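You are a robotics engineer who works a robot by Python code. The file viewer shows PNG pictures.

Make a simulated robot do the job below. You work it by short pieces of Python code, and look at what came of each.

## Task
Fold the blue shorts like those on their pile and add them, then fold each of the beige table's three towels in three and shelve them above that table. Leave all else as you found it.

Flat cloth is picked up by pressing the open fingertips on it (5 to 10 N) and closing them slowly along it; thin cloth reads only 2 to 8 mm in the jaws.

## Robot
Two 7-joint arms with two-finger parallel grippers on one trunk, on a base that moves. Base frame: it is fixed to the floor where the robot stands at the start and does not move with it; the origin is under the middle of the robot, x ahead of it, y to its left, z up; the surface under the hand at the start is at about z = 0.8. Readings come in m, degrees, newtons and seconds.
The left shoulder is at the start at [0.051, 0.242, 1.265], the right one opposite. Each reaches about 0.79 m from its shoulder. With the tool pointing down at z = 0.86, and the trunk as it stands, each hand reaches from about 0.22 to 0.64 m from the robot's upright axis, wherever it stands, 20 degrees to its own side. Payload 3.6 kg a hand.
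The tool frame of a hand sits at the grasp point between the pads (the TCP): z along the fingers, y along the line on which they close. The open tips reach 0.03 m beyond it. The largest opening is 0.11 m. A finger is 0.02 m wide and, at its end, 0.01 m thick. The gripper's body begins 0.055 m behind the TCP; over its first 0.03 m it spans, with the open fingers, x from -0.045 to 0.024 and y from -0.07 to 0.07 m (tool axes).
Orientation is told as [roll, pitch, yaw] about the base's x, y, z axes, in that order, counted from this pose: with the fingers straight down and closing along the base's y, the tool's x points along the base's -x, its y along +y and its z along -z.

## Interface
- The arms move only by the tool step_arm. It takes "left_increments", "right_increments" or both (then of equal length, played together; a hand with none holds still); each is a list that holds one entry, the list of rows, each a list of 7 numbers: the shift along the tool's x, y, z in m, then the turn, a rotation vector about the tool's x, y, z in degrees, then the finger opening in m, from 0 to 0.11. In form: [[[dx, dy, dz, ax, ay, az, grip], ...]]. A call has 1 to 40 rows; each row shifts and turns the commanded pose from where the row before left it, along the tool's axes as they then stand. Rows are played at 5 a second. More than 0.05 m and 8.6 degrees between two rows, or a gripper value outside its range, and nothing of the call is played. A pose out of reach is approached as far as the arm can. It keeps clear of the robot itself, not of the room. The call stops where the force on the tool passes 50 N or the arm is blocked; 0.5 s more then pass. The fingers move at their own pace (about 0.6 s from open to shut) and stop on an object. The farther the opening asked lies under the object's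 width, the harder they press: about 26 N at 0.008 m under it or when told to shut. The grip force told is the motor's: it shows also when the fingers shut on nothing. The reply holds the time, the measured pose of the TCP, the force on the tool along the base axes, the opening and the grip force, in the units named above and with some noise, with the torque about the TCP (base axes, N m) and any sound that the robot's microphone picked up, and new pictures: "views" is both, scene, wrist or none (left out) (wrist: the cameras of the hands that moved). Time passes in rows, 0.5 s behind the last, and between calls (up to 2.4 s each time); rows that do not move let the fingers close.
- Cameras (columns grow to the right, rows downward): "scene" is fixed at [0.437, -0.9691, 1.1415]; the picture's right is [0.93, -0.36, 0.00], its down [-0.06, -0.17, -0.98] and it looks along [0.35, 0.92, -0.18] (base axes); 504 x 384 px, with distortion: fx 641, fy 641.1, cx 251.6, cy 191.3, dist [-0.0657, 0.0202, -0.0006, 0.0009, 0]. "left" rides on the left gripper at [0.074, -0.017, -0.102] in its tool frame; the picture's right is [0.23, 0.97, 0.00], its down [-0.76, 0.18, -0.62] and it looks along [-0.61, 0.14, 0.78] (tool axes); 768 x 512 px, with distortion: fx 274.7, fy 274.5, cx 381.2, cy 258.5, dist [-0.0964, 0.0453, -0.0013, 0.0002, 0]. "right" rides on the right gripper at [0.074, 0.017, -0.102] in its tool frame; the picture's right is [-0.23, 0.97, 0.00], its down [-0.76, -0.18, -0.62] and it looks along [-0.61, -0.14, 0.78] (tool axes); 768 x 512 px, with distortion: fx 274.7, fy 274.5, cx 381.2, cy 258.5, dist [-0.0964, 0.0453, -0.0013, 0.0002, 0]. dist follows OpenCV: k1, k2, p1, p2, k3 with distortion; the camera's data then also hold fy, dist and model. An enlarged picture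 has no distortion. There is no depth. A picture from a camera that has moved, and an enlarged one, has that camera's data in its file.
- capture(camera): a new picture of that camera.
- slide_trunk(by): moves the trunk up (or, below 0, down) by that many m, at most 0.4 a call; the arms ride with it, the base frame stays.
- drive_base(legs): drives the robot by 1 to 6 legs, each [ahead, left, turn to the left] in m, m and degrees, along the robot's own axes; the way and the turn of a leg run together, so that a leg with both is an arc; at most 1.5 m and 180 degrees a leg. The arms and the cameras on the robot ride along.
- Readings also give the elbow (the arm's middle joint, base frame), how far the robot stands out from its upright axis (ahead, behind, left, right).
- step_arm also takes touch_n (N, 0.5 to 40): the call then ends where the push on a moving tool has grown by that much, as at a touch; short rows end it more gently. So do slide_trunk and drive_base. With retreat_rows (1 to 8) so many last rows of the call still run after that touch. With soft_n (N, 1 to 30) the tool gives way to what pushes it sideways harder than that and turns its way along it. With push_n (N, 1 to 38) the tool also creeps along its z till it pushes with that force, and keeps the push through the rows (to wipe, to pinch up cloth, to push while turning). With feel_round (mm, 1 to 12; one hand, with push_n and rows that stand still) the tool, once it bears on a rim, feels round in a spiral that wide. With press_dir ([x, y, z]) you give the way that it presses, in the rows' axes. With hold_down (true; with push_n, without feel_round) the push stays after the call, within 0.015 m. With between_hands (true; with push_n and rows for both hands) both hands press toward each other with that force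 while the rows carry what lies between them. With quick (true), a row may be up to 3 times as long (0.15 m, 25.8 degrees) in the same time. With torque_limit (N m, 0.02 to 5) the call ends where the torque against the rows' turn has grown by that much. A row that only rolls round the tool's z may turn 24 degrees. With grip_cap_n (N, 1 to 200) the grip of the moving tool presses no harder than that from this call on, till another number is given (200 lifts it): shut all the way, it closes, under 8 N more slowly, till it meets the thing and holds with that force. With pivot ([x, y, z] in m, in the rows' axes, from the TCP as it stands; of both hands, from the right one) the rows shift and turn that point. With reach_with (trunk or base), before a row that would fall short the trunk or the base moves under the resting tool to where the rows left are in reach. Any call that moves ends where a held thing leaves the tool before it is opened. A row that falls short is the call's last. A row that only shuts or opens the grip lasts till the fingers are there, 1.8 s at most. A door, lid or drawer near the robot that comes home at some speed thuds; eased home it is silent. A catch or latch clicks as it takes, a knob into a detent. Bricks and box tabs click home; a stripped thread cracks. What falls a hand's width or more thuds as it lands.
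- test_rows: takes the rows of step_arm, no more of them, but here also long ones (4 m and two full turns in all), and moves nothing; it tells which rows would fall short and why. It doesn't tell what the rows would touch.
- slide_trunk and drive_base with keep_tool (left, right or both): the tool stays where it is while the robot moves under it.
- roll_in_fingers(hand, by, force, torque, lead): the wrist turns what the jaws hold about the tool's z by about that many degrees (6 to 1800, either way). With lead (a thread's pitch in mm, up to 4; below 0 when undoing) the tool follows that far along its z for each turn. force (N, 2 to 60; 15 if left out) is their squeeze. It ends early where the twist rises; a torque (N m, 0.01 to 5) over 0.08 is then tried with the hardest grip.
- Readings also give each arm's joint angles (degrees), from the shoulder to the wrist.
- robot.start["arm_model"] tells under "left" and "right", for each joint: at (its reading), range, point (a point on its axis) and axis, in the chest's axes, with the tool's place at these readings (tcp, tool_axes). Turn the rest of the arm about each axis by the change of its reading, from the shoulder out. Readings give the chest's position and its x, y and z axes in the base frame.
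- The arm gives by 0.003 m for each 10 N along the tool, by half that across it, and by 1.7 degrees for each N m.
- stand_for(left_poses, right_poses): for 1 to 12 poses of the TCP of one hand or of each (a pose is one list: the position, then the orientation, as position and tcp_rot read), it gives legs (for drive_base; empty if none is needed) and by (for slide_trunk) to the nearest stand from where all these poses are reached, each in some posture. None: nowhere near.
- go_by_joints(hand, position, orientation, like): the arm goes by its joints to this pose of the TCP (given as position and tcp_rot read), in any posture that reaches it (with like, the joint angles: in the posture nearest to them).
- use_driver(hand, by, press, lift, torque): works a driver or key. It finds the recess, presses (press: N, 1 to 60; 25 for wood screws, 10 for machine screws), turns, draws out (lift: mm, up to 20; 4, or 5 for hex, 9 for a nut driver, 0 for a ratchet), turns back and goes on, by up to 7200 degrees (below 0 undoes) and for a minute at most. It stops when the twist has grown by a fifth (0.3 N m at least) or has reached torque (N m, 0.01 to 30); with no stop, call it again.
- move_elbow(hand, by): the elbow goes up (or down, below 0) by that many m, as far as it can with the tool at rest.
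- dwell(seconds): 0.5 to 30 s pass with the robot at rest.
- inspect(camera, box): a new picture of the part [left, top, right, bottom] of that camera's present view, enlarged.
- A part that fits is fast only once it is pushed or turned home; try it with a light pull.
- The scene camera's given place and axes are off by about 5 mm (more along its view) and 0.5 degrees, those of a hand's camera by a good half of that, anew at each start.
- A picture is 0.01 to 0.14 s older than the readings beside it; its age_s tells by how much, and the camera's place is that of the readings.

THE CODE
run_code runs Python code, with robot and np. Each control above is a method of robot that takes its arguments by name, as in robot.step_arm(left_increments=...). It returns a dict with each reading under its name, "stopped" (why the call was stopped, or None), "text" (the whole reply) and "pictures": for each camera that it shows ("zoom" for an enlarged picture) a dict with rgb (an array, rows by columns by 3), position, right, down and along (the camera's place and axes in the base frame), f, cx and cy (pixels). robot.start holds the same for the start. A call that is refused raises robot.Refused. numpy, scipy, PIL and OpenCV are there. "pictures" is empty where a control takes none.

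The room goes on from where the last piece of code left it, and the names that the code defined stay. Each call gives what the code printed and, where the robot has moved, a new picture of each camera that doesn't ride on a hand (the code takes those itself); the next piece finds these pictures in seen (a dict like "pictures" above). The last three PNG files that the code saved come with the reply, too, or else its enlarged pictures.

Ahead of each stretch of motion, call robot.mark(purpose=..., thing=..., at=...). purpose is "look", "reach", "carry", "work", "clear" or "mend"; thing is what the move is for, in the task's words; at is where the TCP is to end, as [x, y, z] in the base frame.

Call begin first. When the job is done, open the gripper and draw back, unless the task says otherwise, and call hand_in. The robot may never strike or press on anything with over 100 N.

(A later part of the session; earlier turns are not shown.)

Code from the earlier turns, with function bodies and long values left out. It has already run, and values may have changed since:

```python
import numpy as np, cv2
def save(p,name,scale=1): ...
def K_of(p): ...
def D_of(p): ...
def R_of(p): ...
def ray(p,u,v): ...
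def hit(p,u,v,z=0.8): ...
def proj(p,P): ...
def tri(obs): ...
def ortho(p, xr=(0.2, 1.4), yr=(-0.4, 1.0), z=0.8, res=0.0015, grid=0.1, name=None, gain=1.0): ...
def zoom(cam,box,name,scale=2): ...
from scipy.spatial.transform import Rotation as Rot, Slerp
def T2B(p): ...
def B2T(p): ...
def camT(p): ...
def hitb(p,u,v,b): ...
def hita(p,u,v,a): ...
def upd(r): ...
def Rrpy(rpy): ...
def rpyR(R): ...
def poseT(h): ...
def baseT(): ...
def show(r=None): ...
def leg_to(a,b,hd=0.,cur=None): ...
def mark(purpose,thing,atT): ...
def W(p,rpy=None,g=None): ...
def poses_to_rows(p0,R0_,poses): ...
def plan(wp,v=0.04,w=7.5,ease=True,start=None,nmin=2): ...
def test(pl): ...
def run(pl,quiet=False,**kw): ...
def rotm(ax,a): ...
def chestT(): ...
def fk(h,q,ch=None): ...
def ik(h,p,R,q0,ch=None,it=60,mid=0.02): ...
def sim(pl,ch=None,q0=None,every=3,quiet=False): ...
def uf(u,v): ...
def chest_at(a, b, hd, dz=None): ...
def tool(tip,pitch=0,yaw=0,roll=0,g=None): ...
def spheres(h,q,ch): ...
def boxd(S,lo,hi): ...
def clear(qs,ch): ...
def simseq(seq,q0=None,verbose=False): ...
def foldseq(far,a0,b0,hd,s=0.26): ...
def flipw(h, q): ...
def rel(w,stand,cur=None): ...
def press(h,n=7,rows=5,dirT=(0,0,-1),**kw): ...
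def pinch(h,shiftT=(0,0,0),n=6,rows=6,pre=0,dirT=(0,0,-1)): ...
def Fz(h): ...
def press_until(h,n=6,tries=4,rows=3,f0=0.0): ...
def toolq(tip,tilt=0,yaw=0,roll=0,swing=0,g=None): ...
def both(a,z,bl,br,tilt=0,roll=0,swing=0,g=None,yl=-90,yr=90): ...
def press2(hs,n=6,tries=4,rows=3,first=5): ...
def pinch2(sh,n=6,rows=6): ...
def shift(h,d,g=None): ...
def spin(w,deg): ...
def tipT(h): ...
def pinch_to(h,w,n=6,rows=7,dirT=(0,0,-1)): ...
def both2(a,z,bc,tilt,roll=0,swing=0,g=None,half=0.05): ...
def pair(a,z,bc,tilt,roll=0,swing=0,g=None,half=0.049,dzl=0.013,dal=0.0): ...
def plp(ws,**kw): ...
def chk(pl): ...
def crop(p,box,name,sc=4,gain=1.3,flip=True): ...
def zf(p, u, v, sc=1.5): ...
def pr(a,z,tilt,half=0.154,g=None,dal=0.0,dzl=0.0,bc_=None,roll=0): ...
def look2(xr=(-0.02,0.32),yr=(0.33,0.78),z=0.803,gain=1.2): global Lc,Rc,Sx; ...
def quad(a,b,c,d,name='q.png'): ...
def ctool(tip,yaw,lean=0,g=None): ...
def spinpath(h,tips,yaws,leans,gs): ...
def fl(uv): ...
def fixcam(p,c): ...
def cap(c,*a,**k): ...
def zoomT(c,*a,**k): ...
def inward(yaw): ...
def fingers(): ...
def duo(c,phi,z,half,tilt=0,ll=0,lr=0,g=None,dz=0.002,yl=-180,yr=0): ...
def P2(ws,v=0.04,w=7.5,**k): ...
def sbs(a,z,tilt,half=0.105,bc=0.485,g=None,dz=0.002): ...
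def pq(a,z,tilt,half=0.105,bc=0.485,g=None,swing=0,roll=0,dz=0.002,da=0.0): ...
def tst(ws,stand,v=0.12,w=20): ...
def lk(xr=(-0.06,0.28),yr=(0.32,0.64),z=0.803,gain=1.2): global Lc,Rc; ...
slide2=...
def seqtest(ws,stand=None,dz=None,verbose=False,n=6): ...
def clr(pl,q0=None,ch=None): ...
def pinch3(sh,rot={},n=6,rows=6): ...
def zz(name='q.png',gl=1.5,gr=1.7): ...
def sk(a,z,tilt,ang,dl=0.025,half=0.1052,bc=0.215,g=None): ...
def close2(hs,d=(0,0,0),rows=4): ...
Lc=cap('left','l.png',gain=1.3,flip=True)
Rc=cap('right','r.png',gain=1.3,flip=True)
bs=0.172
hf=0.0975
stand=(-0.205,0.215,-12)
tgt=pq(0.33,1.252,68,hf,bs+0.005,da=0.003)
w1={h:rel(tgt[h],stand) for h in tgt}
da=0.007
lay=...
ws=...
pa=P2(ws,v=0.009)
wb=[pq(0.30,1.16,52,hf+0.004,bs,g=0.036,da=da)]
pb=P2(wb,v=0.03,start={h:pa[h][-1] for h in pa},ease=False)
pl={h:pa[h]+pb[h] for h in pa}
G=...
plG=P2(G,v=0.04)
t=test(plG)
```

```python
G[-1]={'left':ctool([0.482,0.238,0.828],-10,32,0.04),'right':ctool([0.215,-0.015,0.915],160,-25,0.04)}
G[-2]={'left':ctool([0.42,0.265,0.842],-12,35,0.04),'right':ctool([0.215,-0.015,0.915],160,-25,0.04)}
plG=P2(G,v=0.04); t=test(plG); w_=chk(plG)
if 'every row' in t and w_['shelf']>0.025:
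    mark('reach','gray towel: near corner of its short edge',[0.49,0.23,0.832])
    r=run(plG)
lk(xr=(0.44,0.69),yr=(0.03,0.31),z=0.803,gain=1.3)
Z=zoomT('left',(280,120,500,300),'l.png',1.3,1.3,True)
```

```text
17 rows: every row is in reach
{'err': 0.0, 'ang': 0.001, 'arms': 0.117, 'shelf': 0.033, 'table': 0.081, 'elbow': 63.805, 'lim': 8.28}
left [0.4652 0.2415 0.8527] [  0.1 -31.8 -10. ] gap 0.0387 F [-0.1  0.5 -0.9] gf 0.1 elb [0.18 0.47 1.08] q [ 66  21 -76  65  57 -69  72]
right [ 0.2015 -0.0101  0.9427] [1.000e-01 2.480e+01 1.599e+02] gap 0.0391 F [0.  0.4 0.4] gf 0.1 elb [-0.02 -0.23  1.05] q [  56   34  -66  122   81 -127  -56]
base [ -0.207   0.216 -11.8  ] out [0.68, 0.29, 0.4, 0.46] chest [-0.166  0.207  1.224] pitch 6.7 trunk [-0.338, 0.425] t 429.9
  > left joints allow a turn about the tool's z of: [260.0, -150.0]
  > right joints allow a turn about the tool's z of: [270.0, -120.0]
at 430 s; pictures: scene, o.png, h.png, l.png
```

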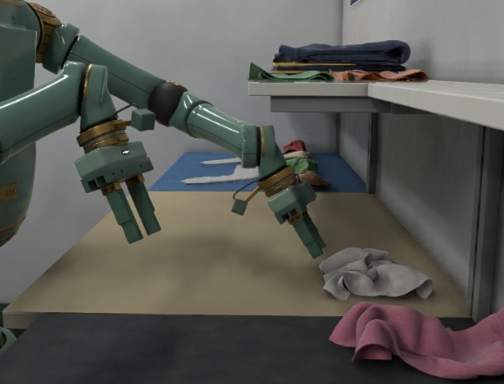

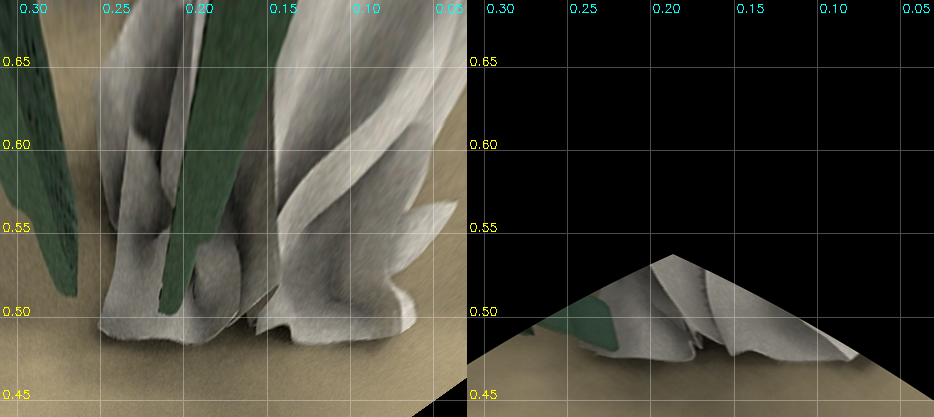

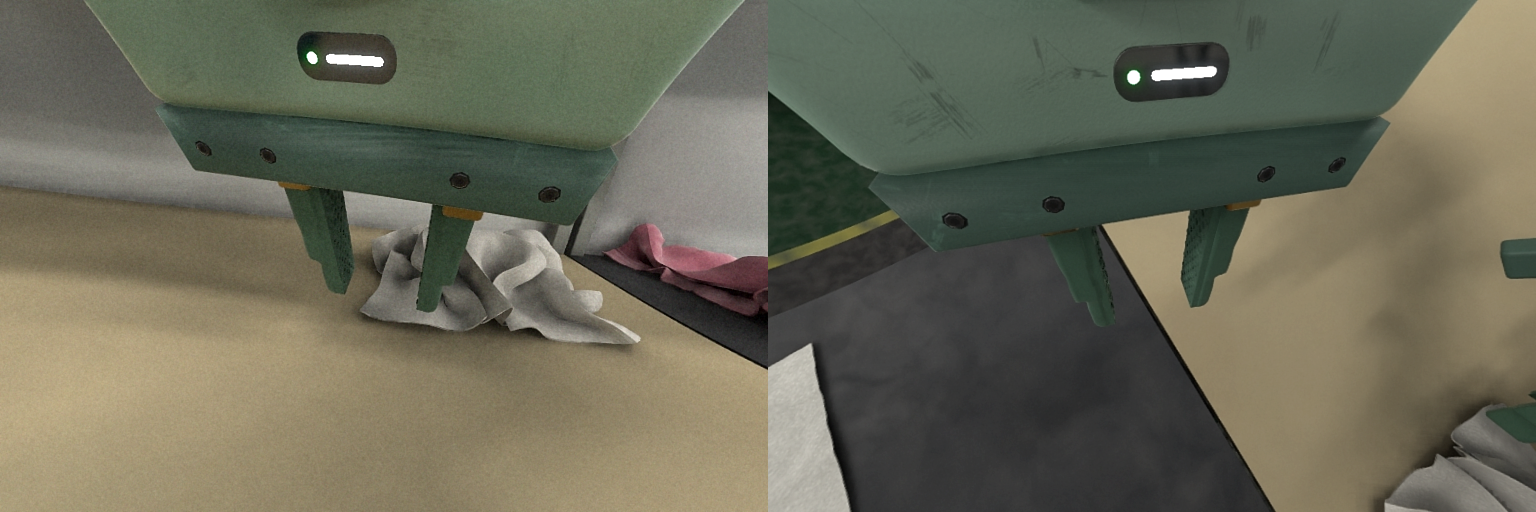

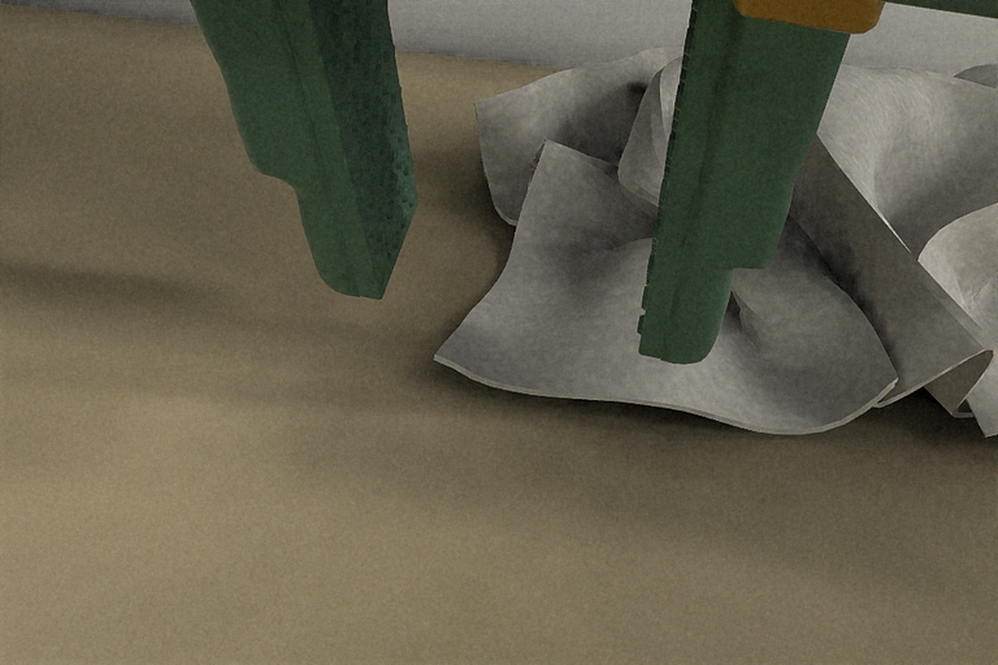

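```python
pl=plan({'left':[ctool([0.497,0.233,0.818],-9,26,0.04),ctool([0.503,0.2315,0.810],-8,22,0.04)]},v=0.012); t=test(pl); w_=chk(pl)
if 'every row' in t and w_['shelf']>0.018:
    r=run(pl,quiet=True)
    r=press2(['left'],n=6,first=4); show(r)
    Z=zoomT('left',(300,150,480,290),'l.png',1.0,1.3,True)
```

```text
5 rows: every row is in reach
{'err': 0.0, 'ang': 0.0, 'arms': 0.209, 'shelf': 0.019, 'table': 0.079, 'elbow': 32.851, 'lim': 29.727}
left [0.4941 0.2333 0.8335] [  0.  -22.3  -7.9] gap 0.0385 F [-2.2  1.7  5.9] gf 0.2 elb [0.18 0.38 1.09] q [ 71   5 -71  29  69 -66  50]
right [ 0.2008 -0.01    0.9429] [1.000e-01 2.480e+01 1.599e+02] gap 0.0391 F [-0.2  0.5  0.4] gf 0.0 elb [-0.02 -0.23  1.05] q [  56   34  -66  122   81 -127  -56]
base [ -0.207   0.216 -11.8  ] out [0.7, 0.29, 0.31, 0.46] chest [-0.167  0.208  1.224] pitch 6.6 trunk [-0.338, 0.425] t 432.5
  > left joints allow a turn about the tool's z of: [220.0, -120.0]
at 433 s; pictures: scene, l.png
```

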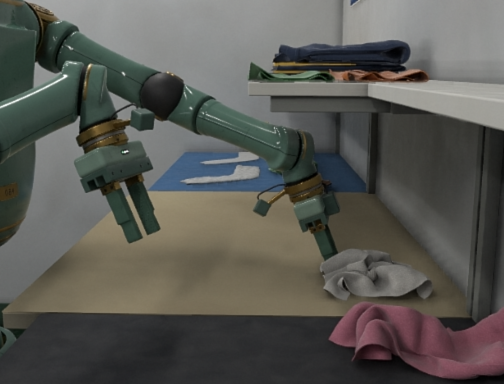

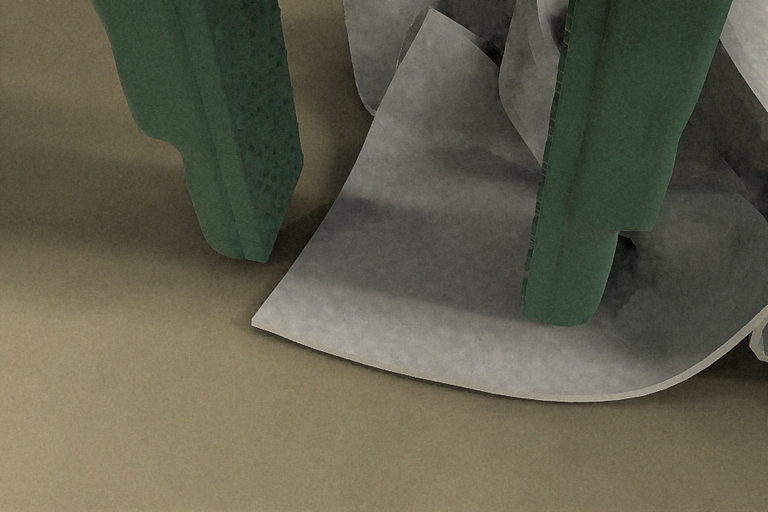

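```python
r=pinch3({'left':[-0.001,-0.008,0]},n=6.5); show(r)
Z=zoomT('left',(300,150,480,290),'l.png',1.0,1.3,True)
```

```text
left [0.4942 0.226  0.8331] [  0.  -21.9  -8. ] gap 0.0025 F [-3.   2.9  6. ] gf 22.4 elb [0.18 0.36 1.1 ] q [ 72   2 -71  24  70 -64  48]
right [ 0.2011 -0.0097  0.9429] [1.000e-01 2.480e+01 1.599e+02] gap 0.0391 F [-0.   0.6  0.8] gf 0.0 elb [-0.02 -0.23  1.05] q [  56   34  -66  122   81 -127  -56]
base [ -0.207   0.216 -11.8  ] out [0.7, 0.29, 0.3, 0.46] chest [-0.167  0.208  1.224] pitch 6.6 trunk [-0.338, 0.425] t 434.4
  > left joints allow a turn about the tool's z of: [220.0, -120.0]
at 434 s; pictures: scene, l.png
```

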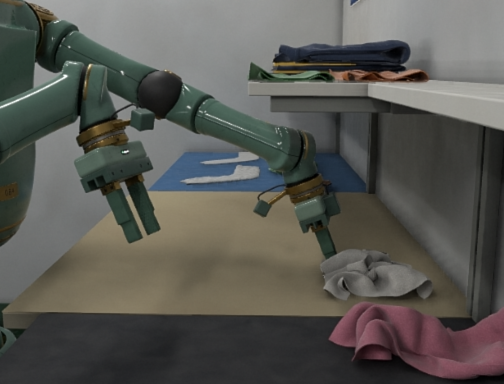

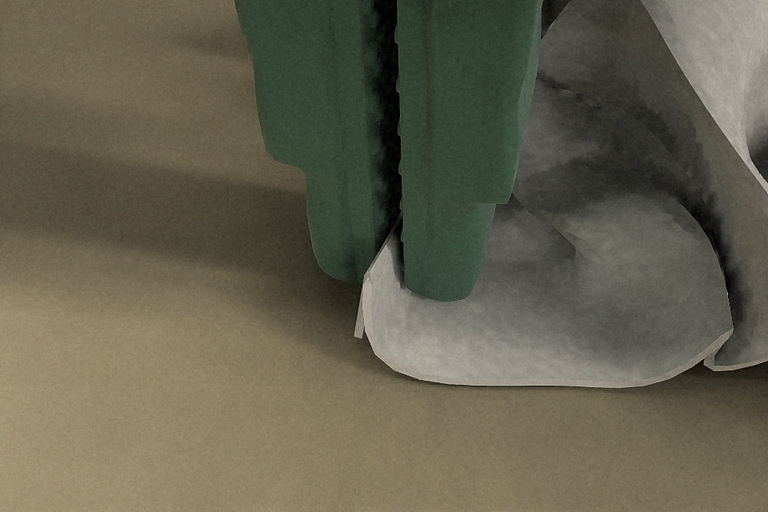

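```python
pl=plan({'left':[ctool([0.485,0.228,0.812],-8,26,0.0),ctool([0.38,0.238,0.814],-8,24,0.0),ctool([0.26,0.25,0.814],-8,14,0.0),ctool([0.165,0.262,0.814],-8,6,0.0)]},v=0.028); t=test(pl); w_=chk(pl)
if 'every row' in t and w_['shelf']>0.018 and w_['arms']>0.03:
    mark('work','gray towel: draw it out from under the shelf',[0.162,0.262,0.844])
    r=run(pl)
S=zoomT('scene',(120,200,440,320),'s.png',2.0,1.2)
lk(xr=(0.12,0.62),yr=(0.0,0.36),z=0.803,gain=1.1)
```

```text
14 rows: every row is in reach
{'err': 0.0, 'ang': 0.001, 'arms': 0.138, 'shelf': 0.029, 'table': 0.077, 'elbow': 40.957, 'lim': 24.298}
left [0.1621 0.2612 0.8401] [-0.1 -6.2 -7.9] gap 0.0025 F [ 0.5 -0.1  0.1] gf 22.3 elb [0.14 0.55 1.05] q [  55   36  -84  119   81 -109  120]
right [ 0.2019 -0.0099  0.9426] [1.000e-01 2.480e+01 1.599e+02] gap 0.0391 F [-0.2  0.3  0.2] gf 0.0 elb [-0.02 -0.23  1.05] q [  56   34  -66  121   80 -127  -56]
base [ -0.207   0.216 -11.8  ] out [0.49, 0.29, 0.46, 0.46] chest [-0.166  0.208  1.225] pitch 6.6 trunk [-0.338, 0.425] t 438.2
  > left joints allow a turn about the tool's z of: [290.0, -50.0]
at 438 s; pictures: scene, s.png, o.png, h.png
```

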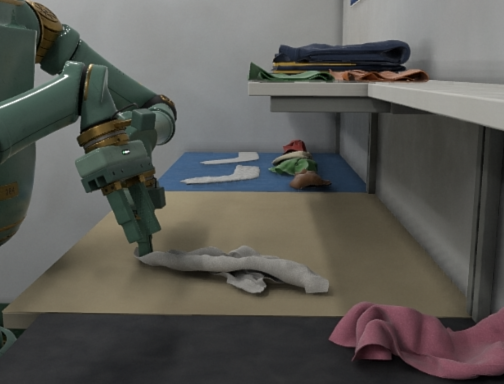

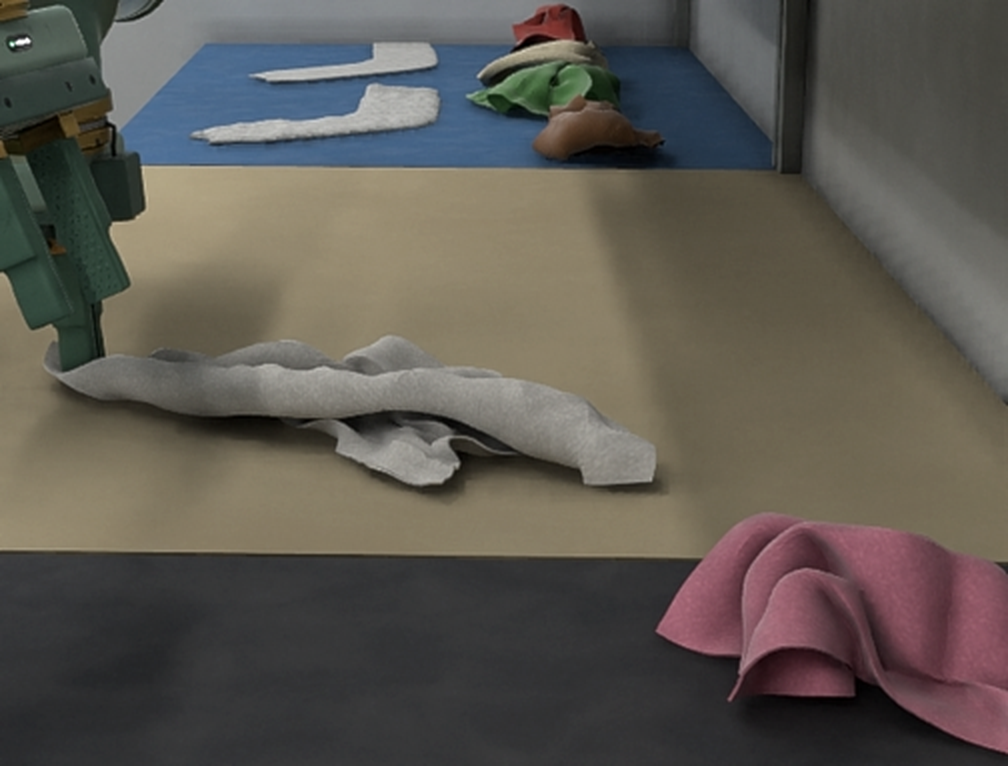

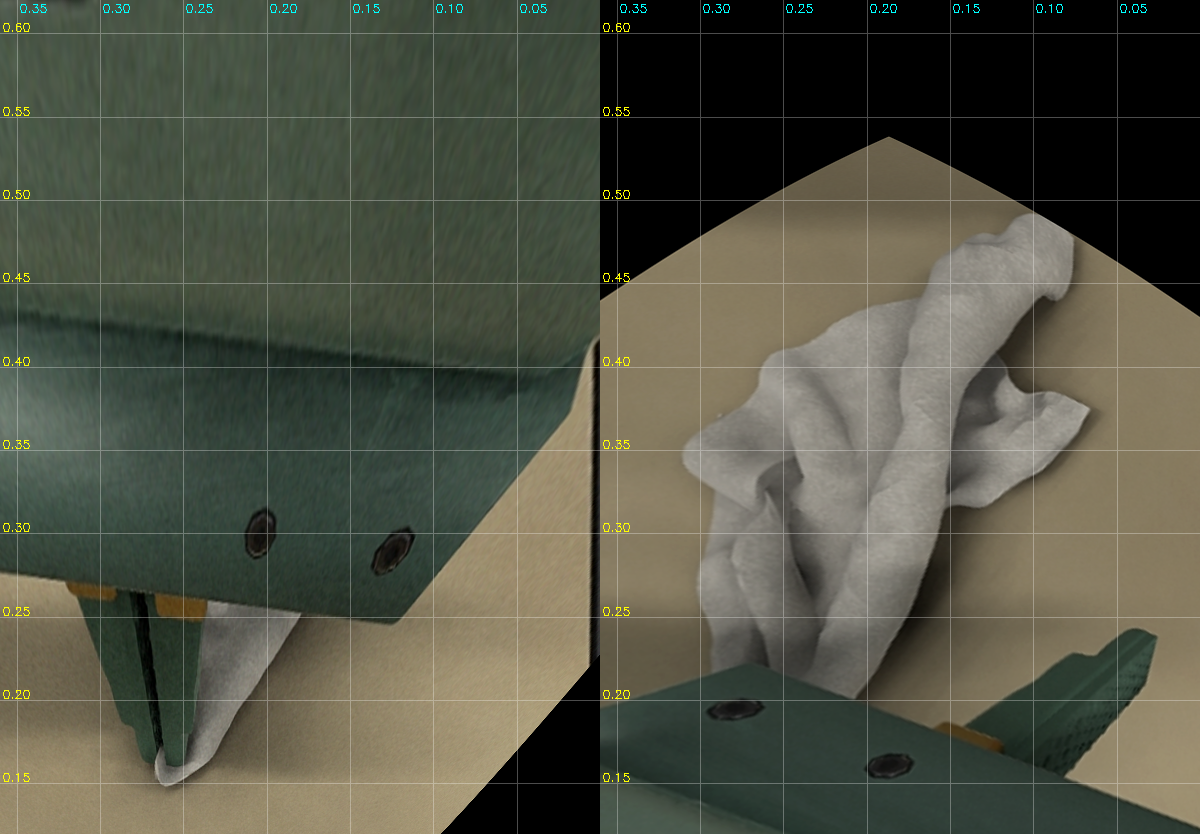

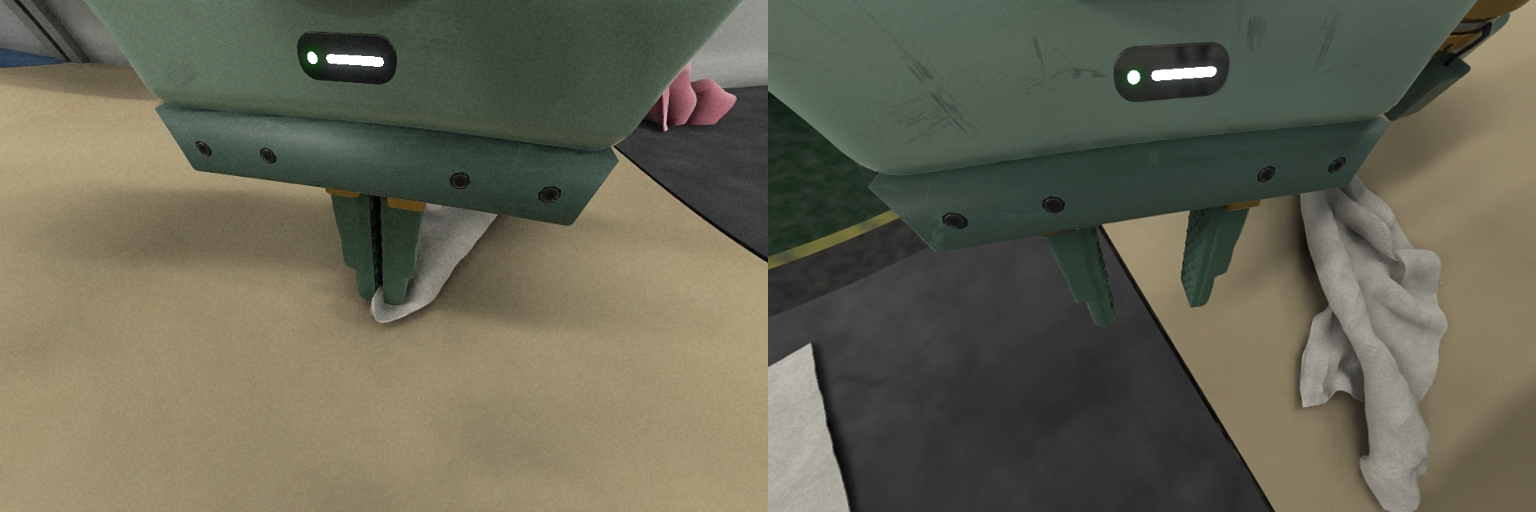

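```python
pt=np.array(proj(Rc,np.array([0.35,0.27,0.81]))).ravel(); print(pt)
u,v=pt[:2]
Z2=zoomT('right',(max(0,u-70),v-70,u+110,v+70),'r.png',1.4,1.3,True)
S=zoomT('scene',(190,225,300,300),'s.png',2.0,1.2)
```

```text
[111.49389596 237.22956394]
at 438 s; pictures: r.png, s.png
```

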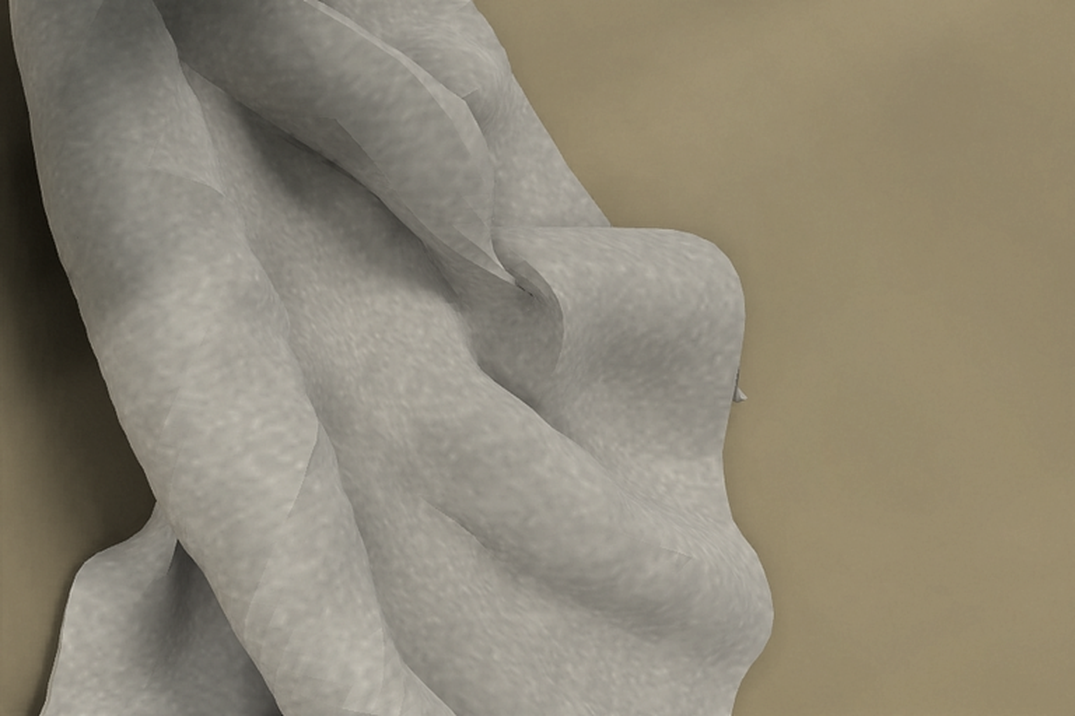

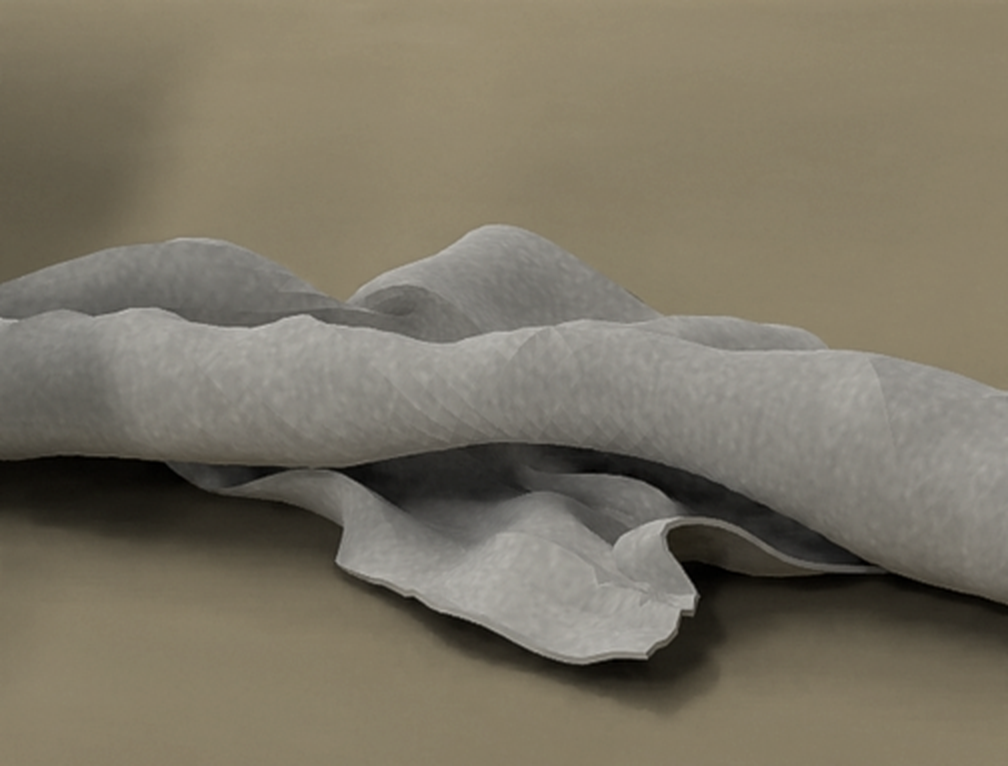

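```python
mark('reach','gray towel: far corner of its short edge',[0.345,0.285,0.89])
r=upd(robot.drive_base(legs=[leg_to(-0.21,0.275,0)],keep_tool='left')); show(r)
print(tipT('right'))
A=[{'left':ctool([0.165,0.262,0.814],-8,10,0.0),'right':ctool([0.29,0.17,0.895],174,-27,0.04)},
   {'left':ctool([0.165,0.262,0.814],-8,12,0.0),'right':ctool([0.348,0.285,0.872],180,-24,0.04)}]
pl=P2(A,v=0.035); t=test(pl); w_=chk(pl)
if 'every row' in t and w_['shelf']>0.022 and w_['arms']>0.02:
    r=run(pl)
    lk(xr=(0.2,0.52),yr=(0.05,0.38),z=0.803,gain=1.1)
    Z2=zoomT('right',(250,100,510,300),'r.png',1.4,1.3,True)
```

```text
left [0.1623 0.2672 0.8395] [-0.2 -6.3 -7.1] gap 0.0025 F [0.6 0.  0. ] gf 22.7 elb [0.1  0.56 1.03] q [  59   12  -86  100   83 -111  114]
right [0.2391 0.1436 0.9427] [  0.2  24.8 172.4] gap 0.0391 F [-0.1  0.6  0.4] gf 0.1 elb [ 0.07 -0.12  1.05] q [  56   34  -66  121   80 -127  -56]
base [-0.208  0.276  0.5  ] out [0.49, 0.31, 0.33, 0.46] chest [-0.167  0.277  1.225] pitch 6.6 trunk [-0.339, 0.424] t 440.5
[0.25153301 0.14180696 0.91546684]
8 rows: every row is in reach
{'err': 0.0, 'ang': 0.001, 'arms': 0.03, 'shelf': 0.04, 'table': 0.087, 'elbow': 79.637, 'lim': 25.467}
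left [0.1588 0.2618 0.8439] [  0.3 -11.9  -8.4] gap 0.0025 F [ 0.4 -0.1 -0.2] gf 22.6 elb [0.1  0.56 1.03] q [  58   12  -88  104   77 -112  117]
right [0.3351 0.2839 0.8995] [1.0e-01 2.4e+01 1.8e+02] gap 0.0391 F [-0.2 -0.4  0.6] gf 0.2 elb [0.12 0.03 1.05] q [  62    6  -70   80   65 -106  -82]
base [-0.208  0.276  0.5  ] out [0.59, 0.31, 0.33, 0.32] chest [-0.168  0.276  1.225] pitch 6.6 trunk [-0.339, 0.424] t 442.5
  > left joints allow a turn about the tool's z of: [290.0, -80.0]
  > right joints allow a turn about the tool's z of: [160.0, -90.0]
at 442 s; pictures: scene, o.png, h.png, r.png
```

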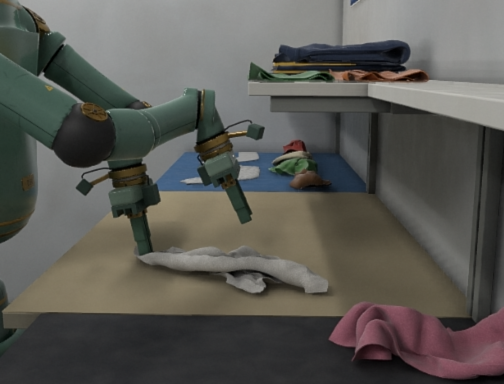

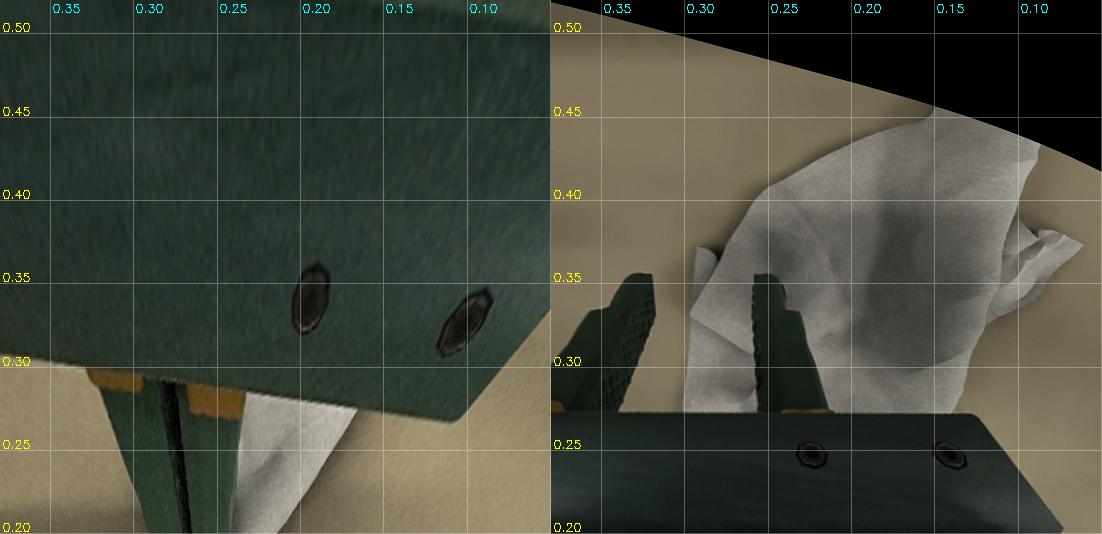

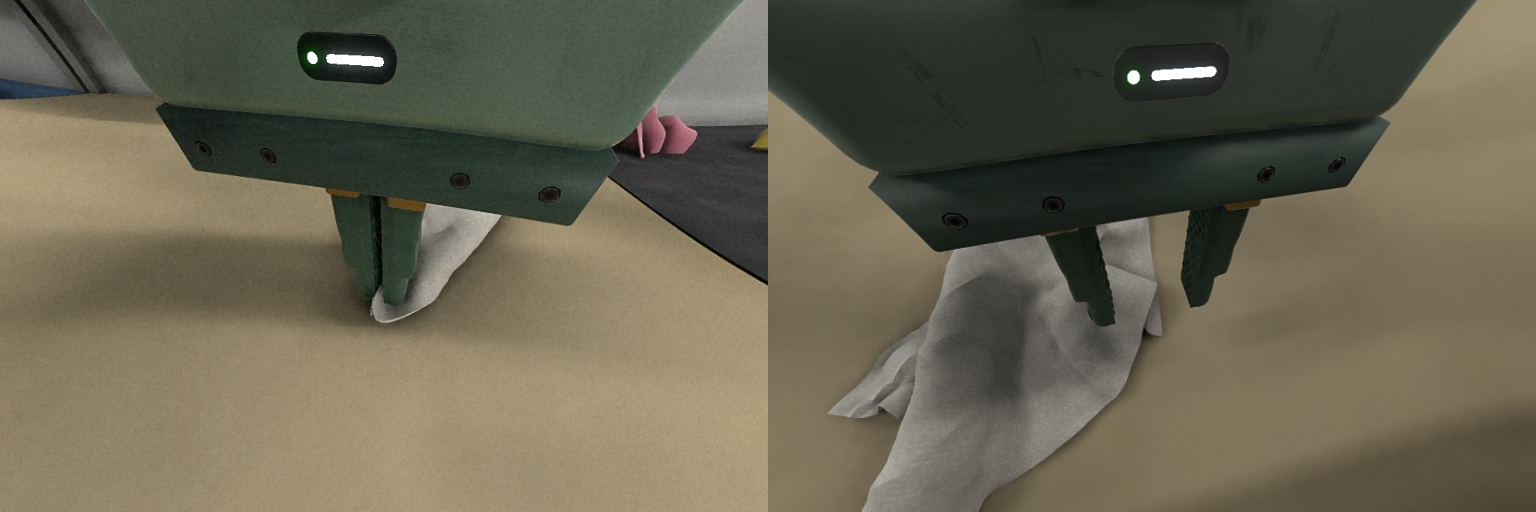

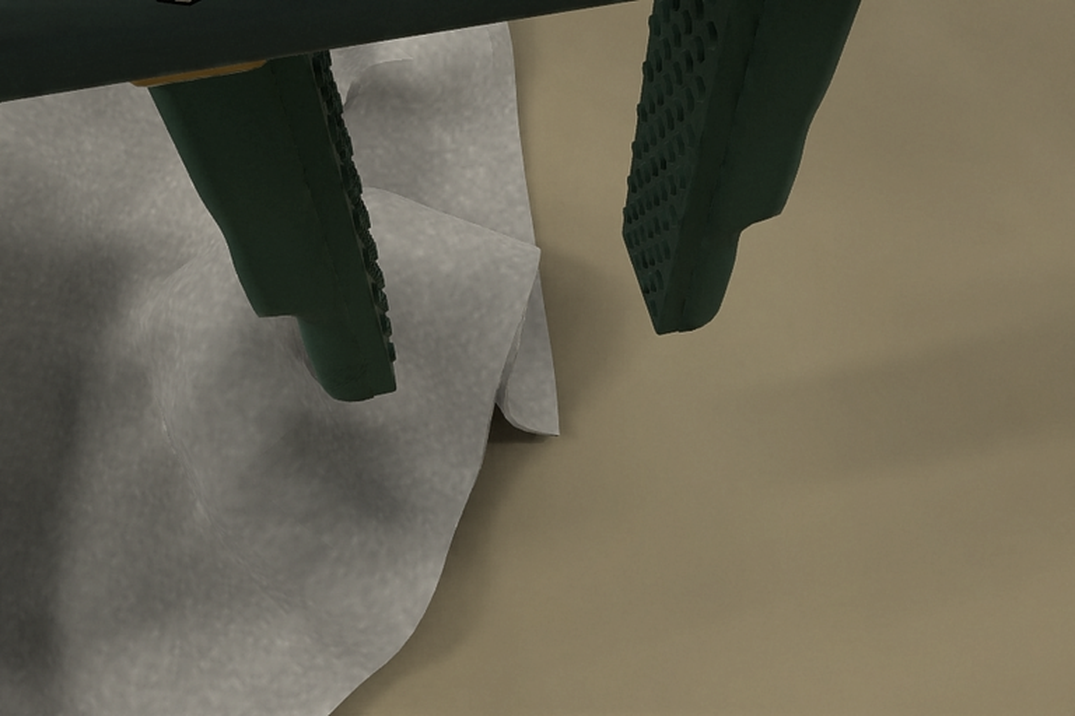

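```python
pl=plan({'right':[ctool([0.360,0.322,0.838],180,-23,0.04),ctool([0.365,0.326,0.813],180,-22,0.04),ctool([0.366,0.3095,0.809],180,-22,0.04)]},v=0.014)
pe=plan({'right':[ctool([0.360,0.357,0.803],180,-22,0.04)]},v=0.014,start={'right':pl['right'][-1]})
t=test({'right':pl['right']+pe['right']}); w_=chk({'right':pl['right']+pe['right']})
if 'every row' in t and w_['shelf']>0.02 and w_['arms']>0.015:
    mark('work','gray towel: draw its far corner out from under a pleat',[0.35,0.355,0.832])
    r=run(pl,quiet=True)
    r=press2(['right'],n=5,first=4); show(r)
    Z2=zoomT('right',(270,130,490,300),'r.png',1.2,1.3,True)
```

```text
15 rows: every row is in reach
{'err': 0.0, 'ang': 0.0, 'arms': -0.017, 'shelf': 0.05, 'table': 0.069, 'elbow': 46.113, 'lim': 10.959}
at 442 s; pictures: scene
```

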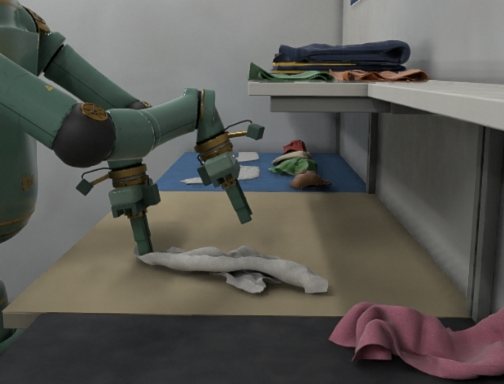

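```python
def rollw(w,deg):
    tip=w[0]+0.03*w[1][:,2]; R=Rot.from_euler('x',deg,degrees=True).as_matrix()@w[1]; return (tip-0.03*R[:,2],R,w[2])
Lw=lambda d: rollw(ctool([0.165,0.262,0.816],-8,13,0.0),d)
pl=plan({'left':[Lw(-12),Lw(-20),Lw(-22)],'right':[ctool([0.360,0.322,0.838],180,-22,0.04),ctool([0.365,0.326,0.813],180,-20,0.04),ctool([0.366,0.3095,0.809],180,-20,0.04)]},v=0.014)
pe=plan({'left':[Lw(-22)],'right':[ctool([0.360,0.357,0.803],180,-20,0.04)]},v=0.014,start={h:pl[h][-1] for h in pl})
pp={h:pl[h]+pe[h] for h in pl}
t=test(pp); w_=chk(pp)
if 'every row' in t and w_['shelf']>0.02 and w_['arms']>0.015:
    mark('work','gray towel: draw its far corner out from under a pleat',[0.35,0.355,0.832])
    r=run(pl,quiet=True)
    r=press2(['right'],n=5,first=4); show(r)
    Z2=zoomT('right',(270,130,490,300),'r.png',1.2,1.3,True)
```

```text
15 rows: every row is in reach
{'err': 0.0, 'ang': 0.001, 'arms': 0.031, 'shelf': 0.051, 'table': 0.065, 'elbow': 43.286, 'lim': 9.903}
left [0.1581 0.2743 0.8427] [-22.9 -15.3  -2.3] gap 0.0025 F [ 0.4 -0.2 -0.5] gf 22.0 elb [0.05 0.63 1.01] q [ 49  26 -80 114  59 -81 101]
right [0.3591 0.3105 0.831 ] [  0.2  19.9 180. ] gap 0.0391 F [-1.2 -0.2  4.1] gf 0.7 elb [0.11 0.09 1.05] q [ 62  -5 -72  54  59 -88 -96]
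base [-0.208  0.276  0.5  ] out [0.62, 0.31, 0.42, 0.3] chest [-0.168  0.276  1.225] pitch 6.6 trunk [-0.339, 0.424] t 446.7
  > right joints allow a turn about the tool's z of: [220.0, -80.0]
at 447 s; pictures: scene, r.png
```

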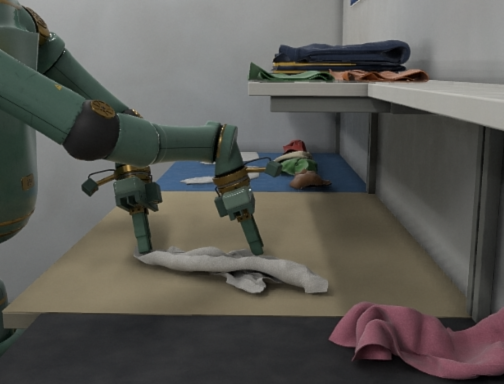

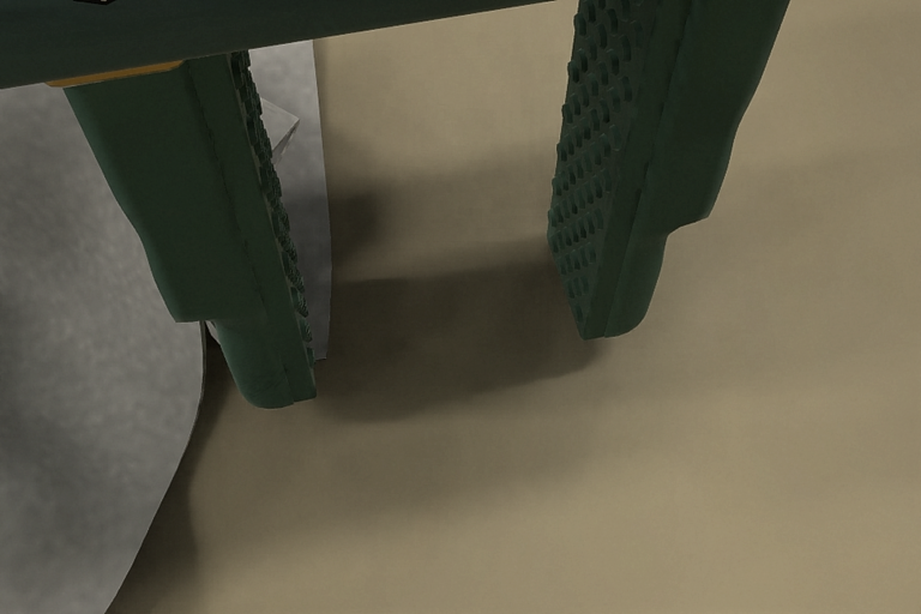

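```python
r=slide2({'right':[-0.007,0.05,0]},n=4.5,rows=7); show(r)
tp=tipT('right')
pl=plan({'right':[ctool(tp+[0,-0.001,0.009],180,-20,0.04),ctool([tp[0]-0.004,tp[1]-0.02,0.824],183,-20,0.04)]},v=0.012)
r=run(pl,quiet=True)
lk(xr=(0.24,0.46),yr=(0.18,0.42),z=0.803,gain=1.1)
Z2=zoomT('right',(270,130,490,300),'r.png',1.2,1.3,True)
```

```text
left [0.1579 0.2739 0.8427] [-22.9 -15.3  -2.3] gap 0.0025 F [ 0.3 -0.1 -0.3] gf 21.9 elb [0.05 0.63 1.01] q [ 49  26 -80 114  59 -81 101]
right [0.3527 0.3582 0.8307] [   0.6   20.1 -179.9] gap 0.04 F [-0.4 -4.4  7.6] gf 2.4 elb [0.1  0.14 1.07] q [ 64 -15 -73  40  57 -84 -97]
base [-0.208  0.276  0.5  ] out [0.62, 0.31, 0.42, 0.31] chest [-0.168  0.276  1.225] pitch 6.6 trunk [-0.339, 0.424] t 448.5
  > right joints allow a turn about the tool's z of: [210.0, -80.0]
at 450 s; pictures: scene, o.png, h.png, r.png
```

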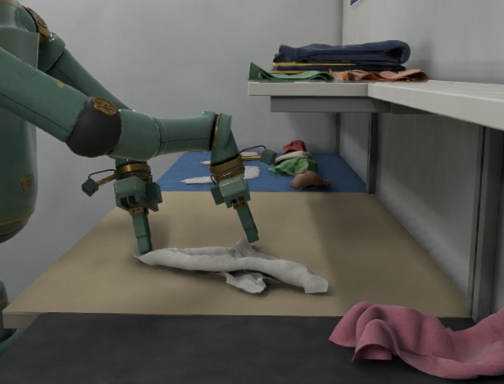

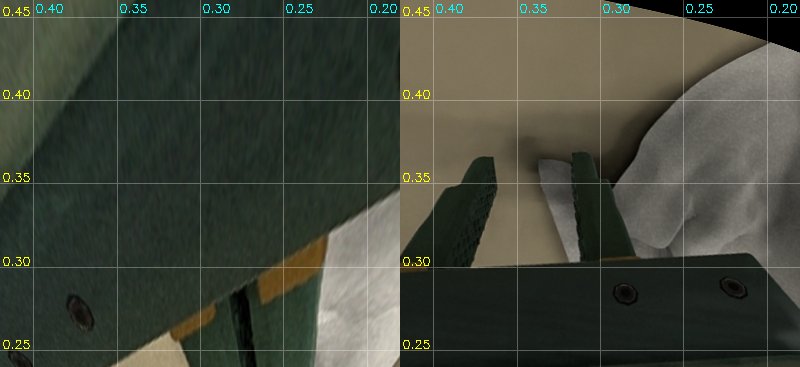

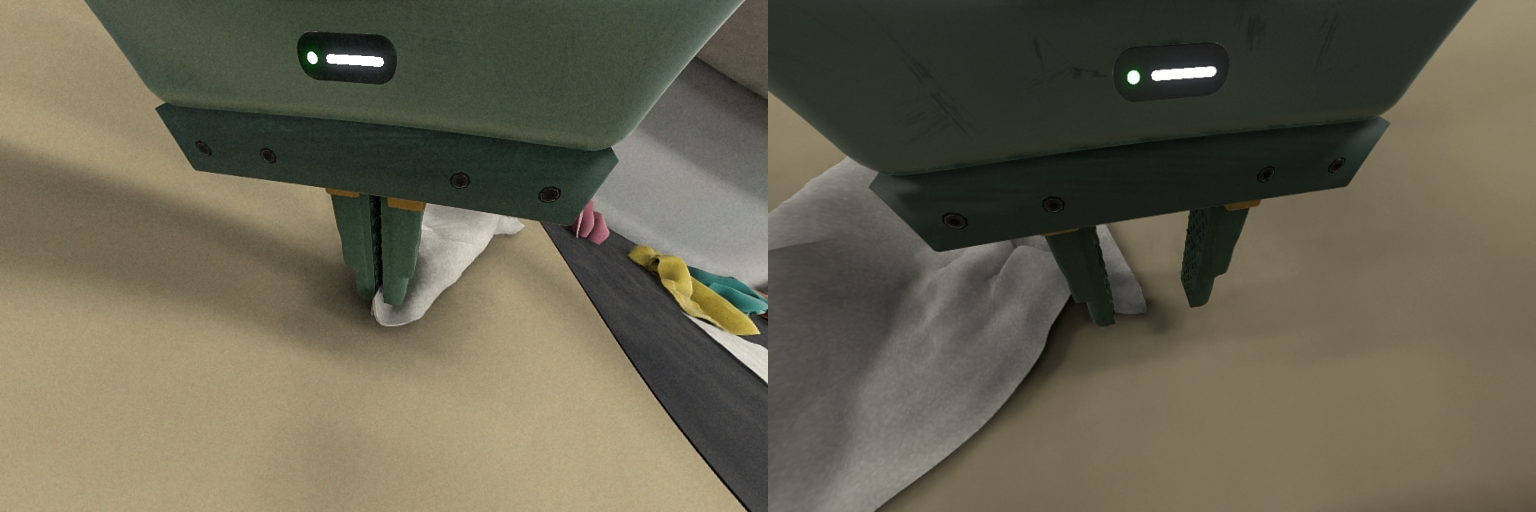

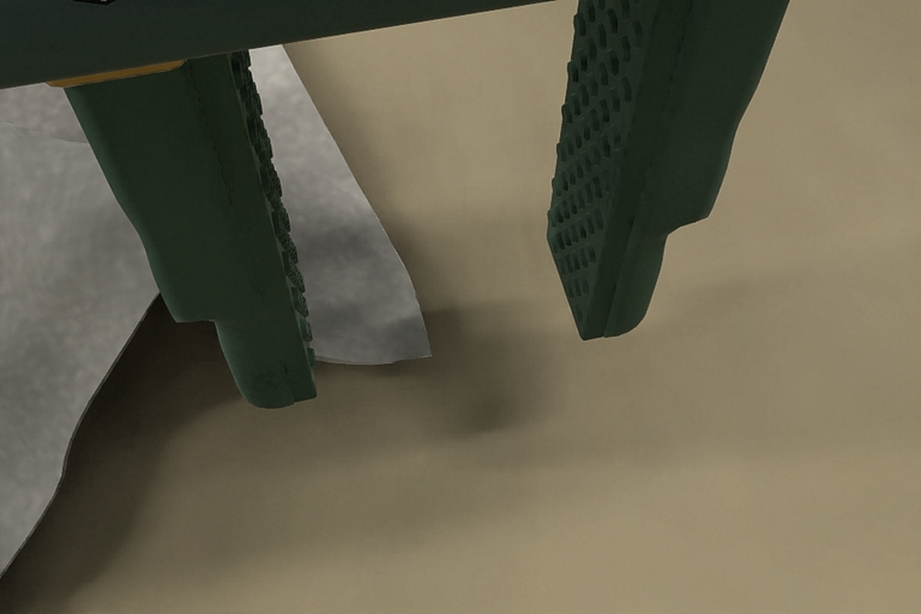

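```python
pl=plan({'right':[ctool([0.346,0.318,0.824],184,-19,0.04),ctool([0.343,0.3155,0.807],184,-17,0.04)]},v=0.012); t=test(pl); w_=chk(pl)
if 'every row' in t and w_['shelf']>0.02 and w_['arms']>0.012:
    mark('reach','gray towel: far corner of its short edge',[0.335,0.308,0.831])
    r=run(pl,quiet=True)
    r=press2(['right'],n=6,first=4); show(r)
    Z2=zoomT('right',(270,130,490,300),'r.png',1.2,1.4,True)
```

```text
6 rows: every row is in reach
{'err': 0.0, 'ang': 0.0, 'arms': 0.059, 'shelf': 0.059, 'table': 0.065, 'elbow': 57.665, 'lim': 17.381}
left [0.1578 0.2742 0.8428] [-22.9 -15.3  -2.3] gap 0.0025 F [-0.   0.1 -0.6] gf 22.2 elb [0.05 0.63 1.01] q [ 49  26 -80 114  59 -81 101]
right [0.3358 0.3148 0.8313] [   0.    17.  -175.8] gap 0.0389 F [-0.7  0.4  5.9] gf 0.1 elb [0.11 0.08 1.05] q [ 60  -3 -71  60  62 -92 -97]
base [-0.208  0.276  0.5  ] out [0.61, 0.31, 0.42, 0.3] chest [-0.168  0.276  1.225] pitch 6.6 trunk [-0.339, 0.424] t 452.8
  > right joints allow a turn about the tool's z of: [200.0, -80.0]
at 453 s; pictures: scene, r.png
```

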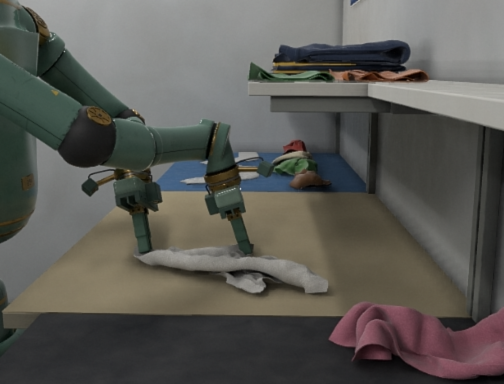

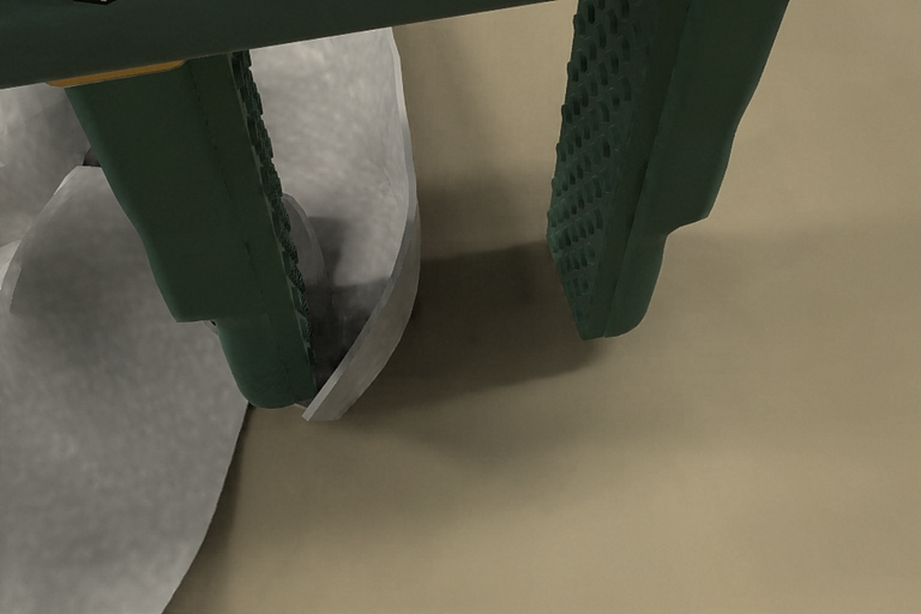

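```python
r=pinch3({'right':[0.001,-0.014,0]},n=5,rows=5); show(r)
Z2=zoomT('right',(270,130,490,300),'r.png',1.2,1.4,True)
```

```text
left [0.1581 0.2744 0.8426] [-23.  -15.3  -2.2] gap 0.0025 F [ 0.1 -0.2 -0.4] gf 22.7 elb [0.05 0.63 1.01] q [ 49  26 -80 114  59 -81 101]
right [0.3375 0.3022 0.8313] [  -0.2   17.1 -175.8] gap 0.002 F [-1.1  3.   5.5] gf 21.7 elb [0.11 0.07 1.04] q [ 60   0 -70  62  63 -93 -97]
base [-0.208  0.276  0.5  ] out [0.61, 0.31, 0.42, 0.3] chest [-0.168  0.276  1.225] pitch 6.6 trunk [-0.339, 0.424] t 454.2
  > right joints allow a turn about the tool's z of: [210.0, -80.0]
at 454 s; pictures: scene, r.png
```

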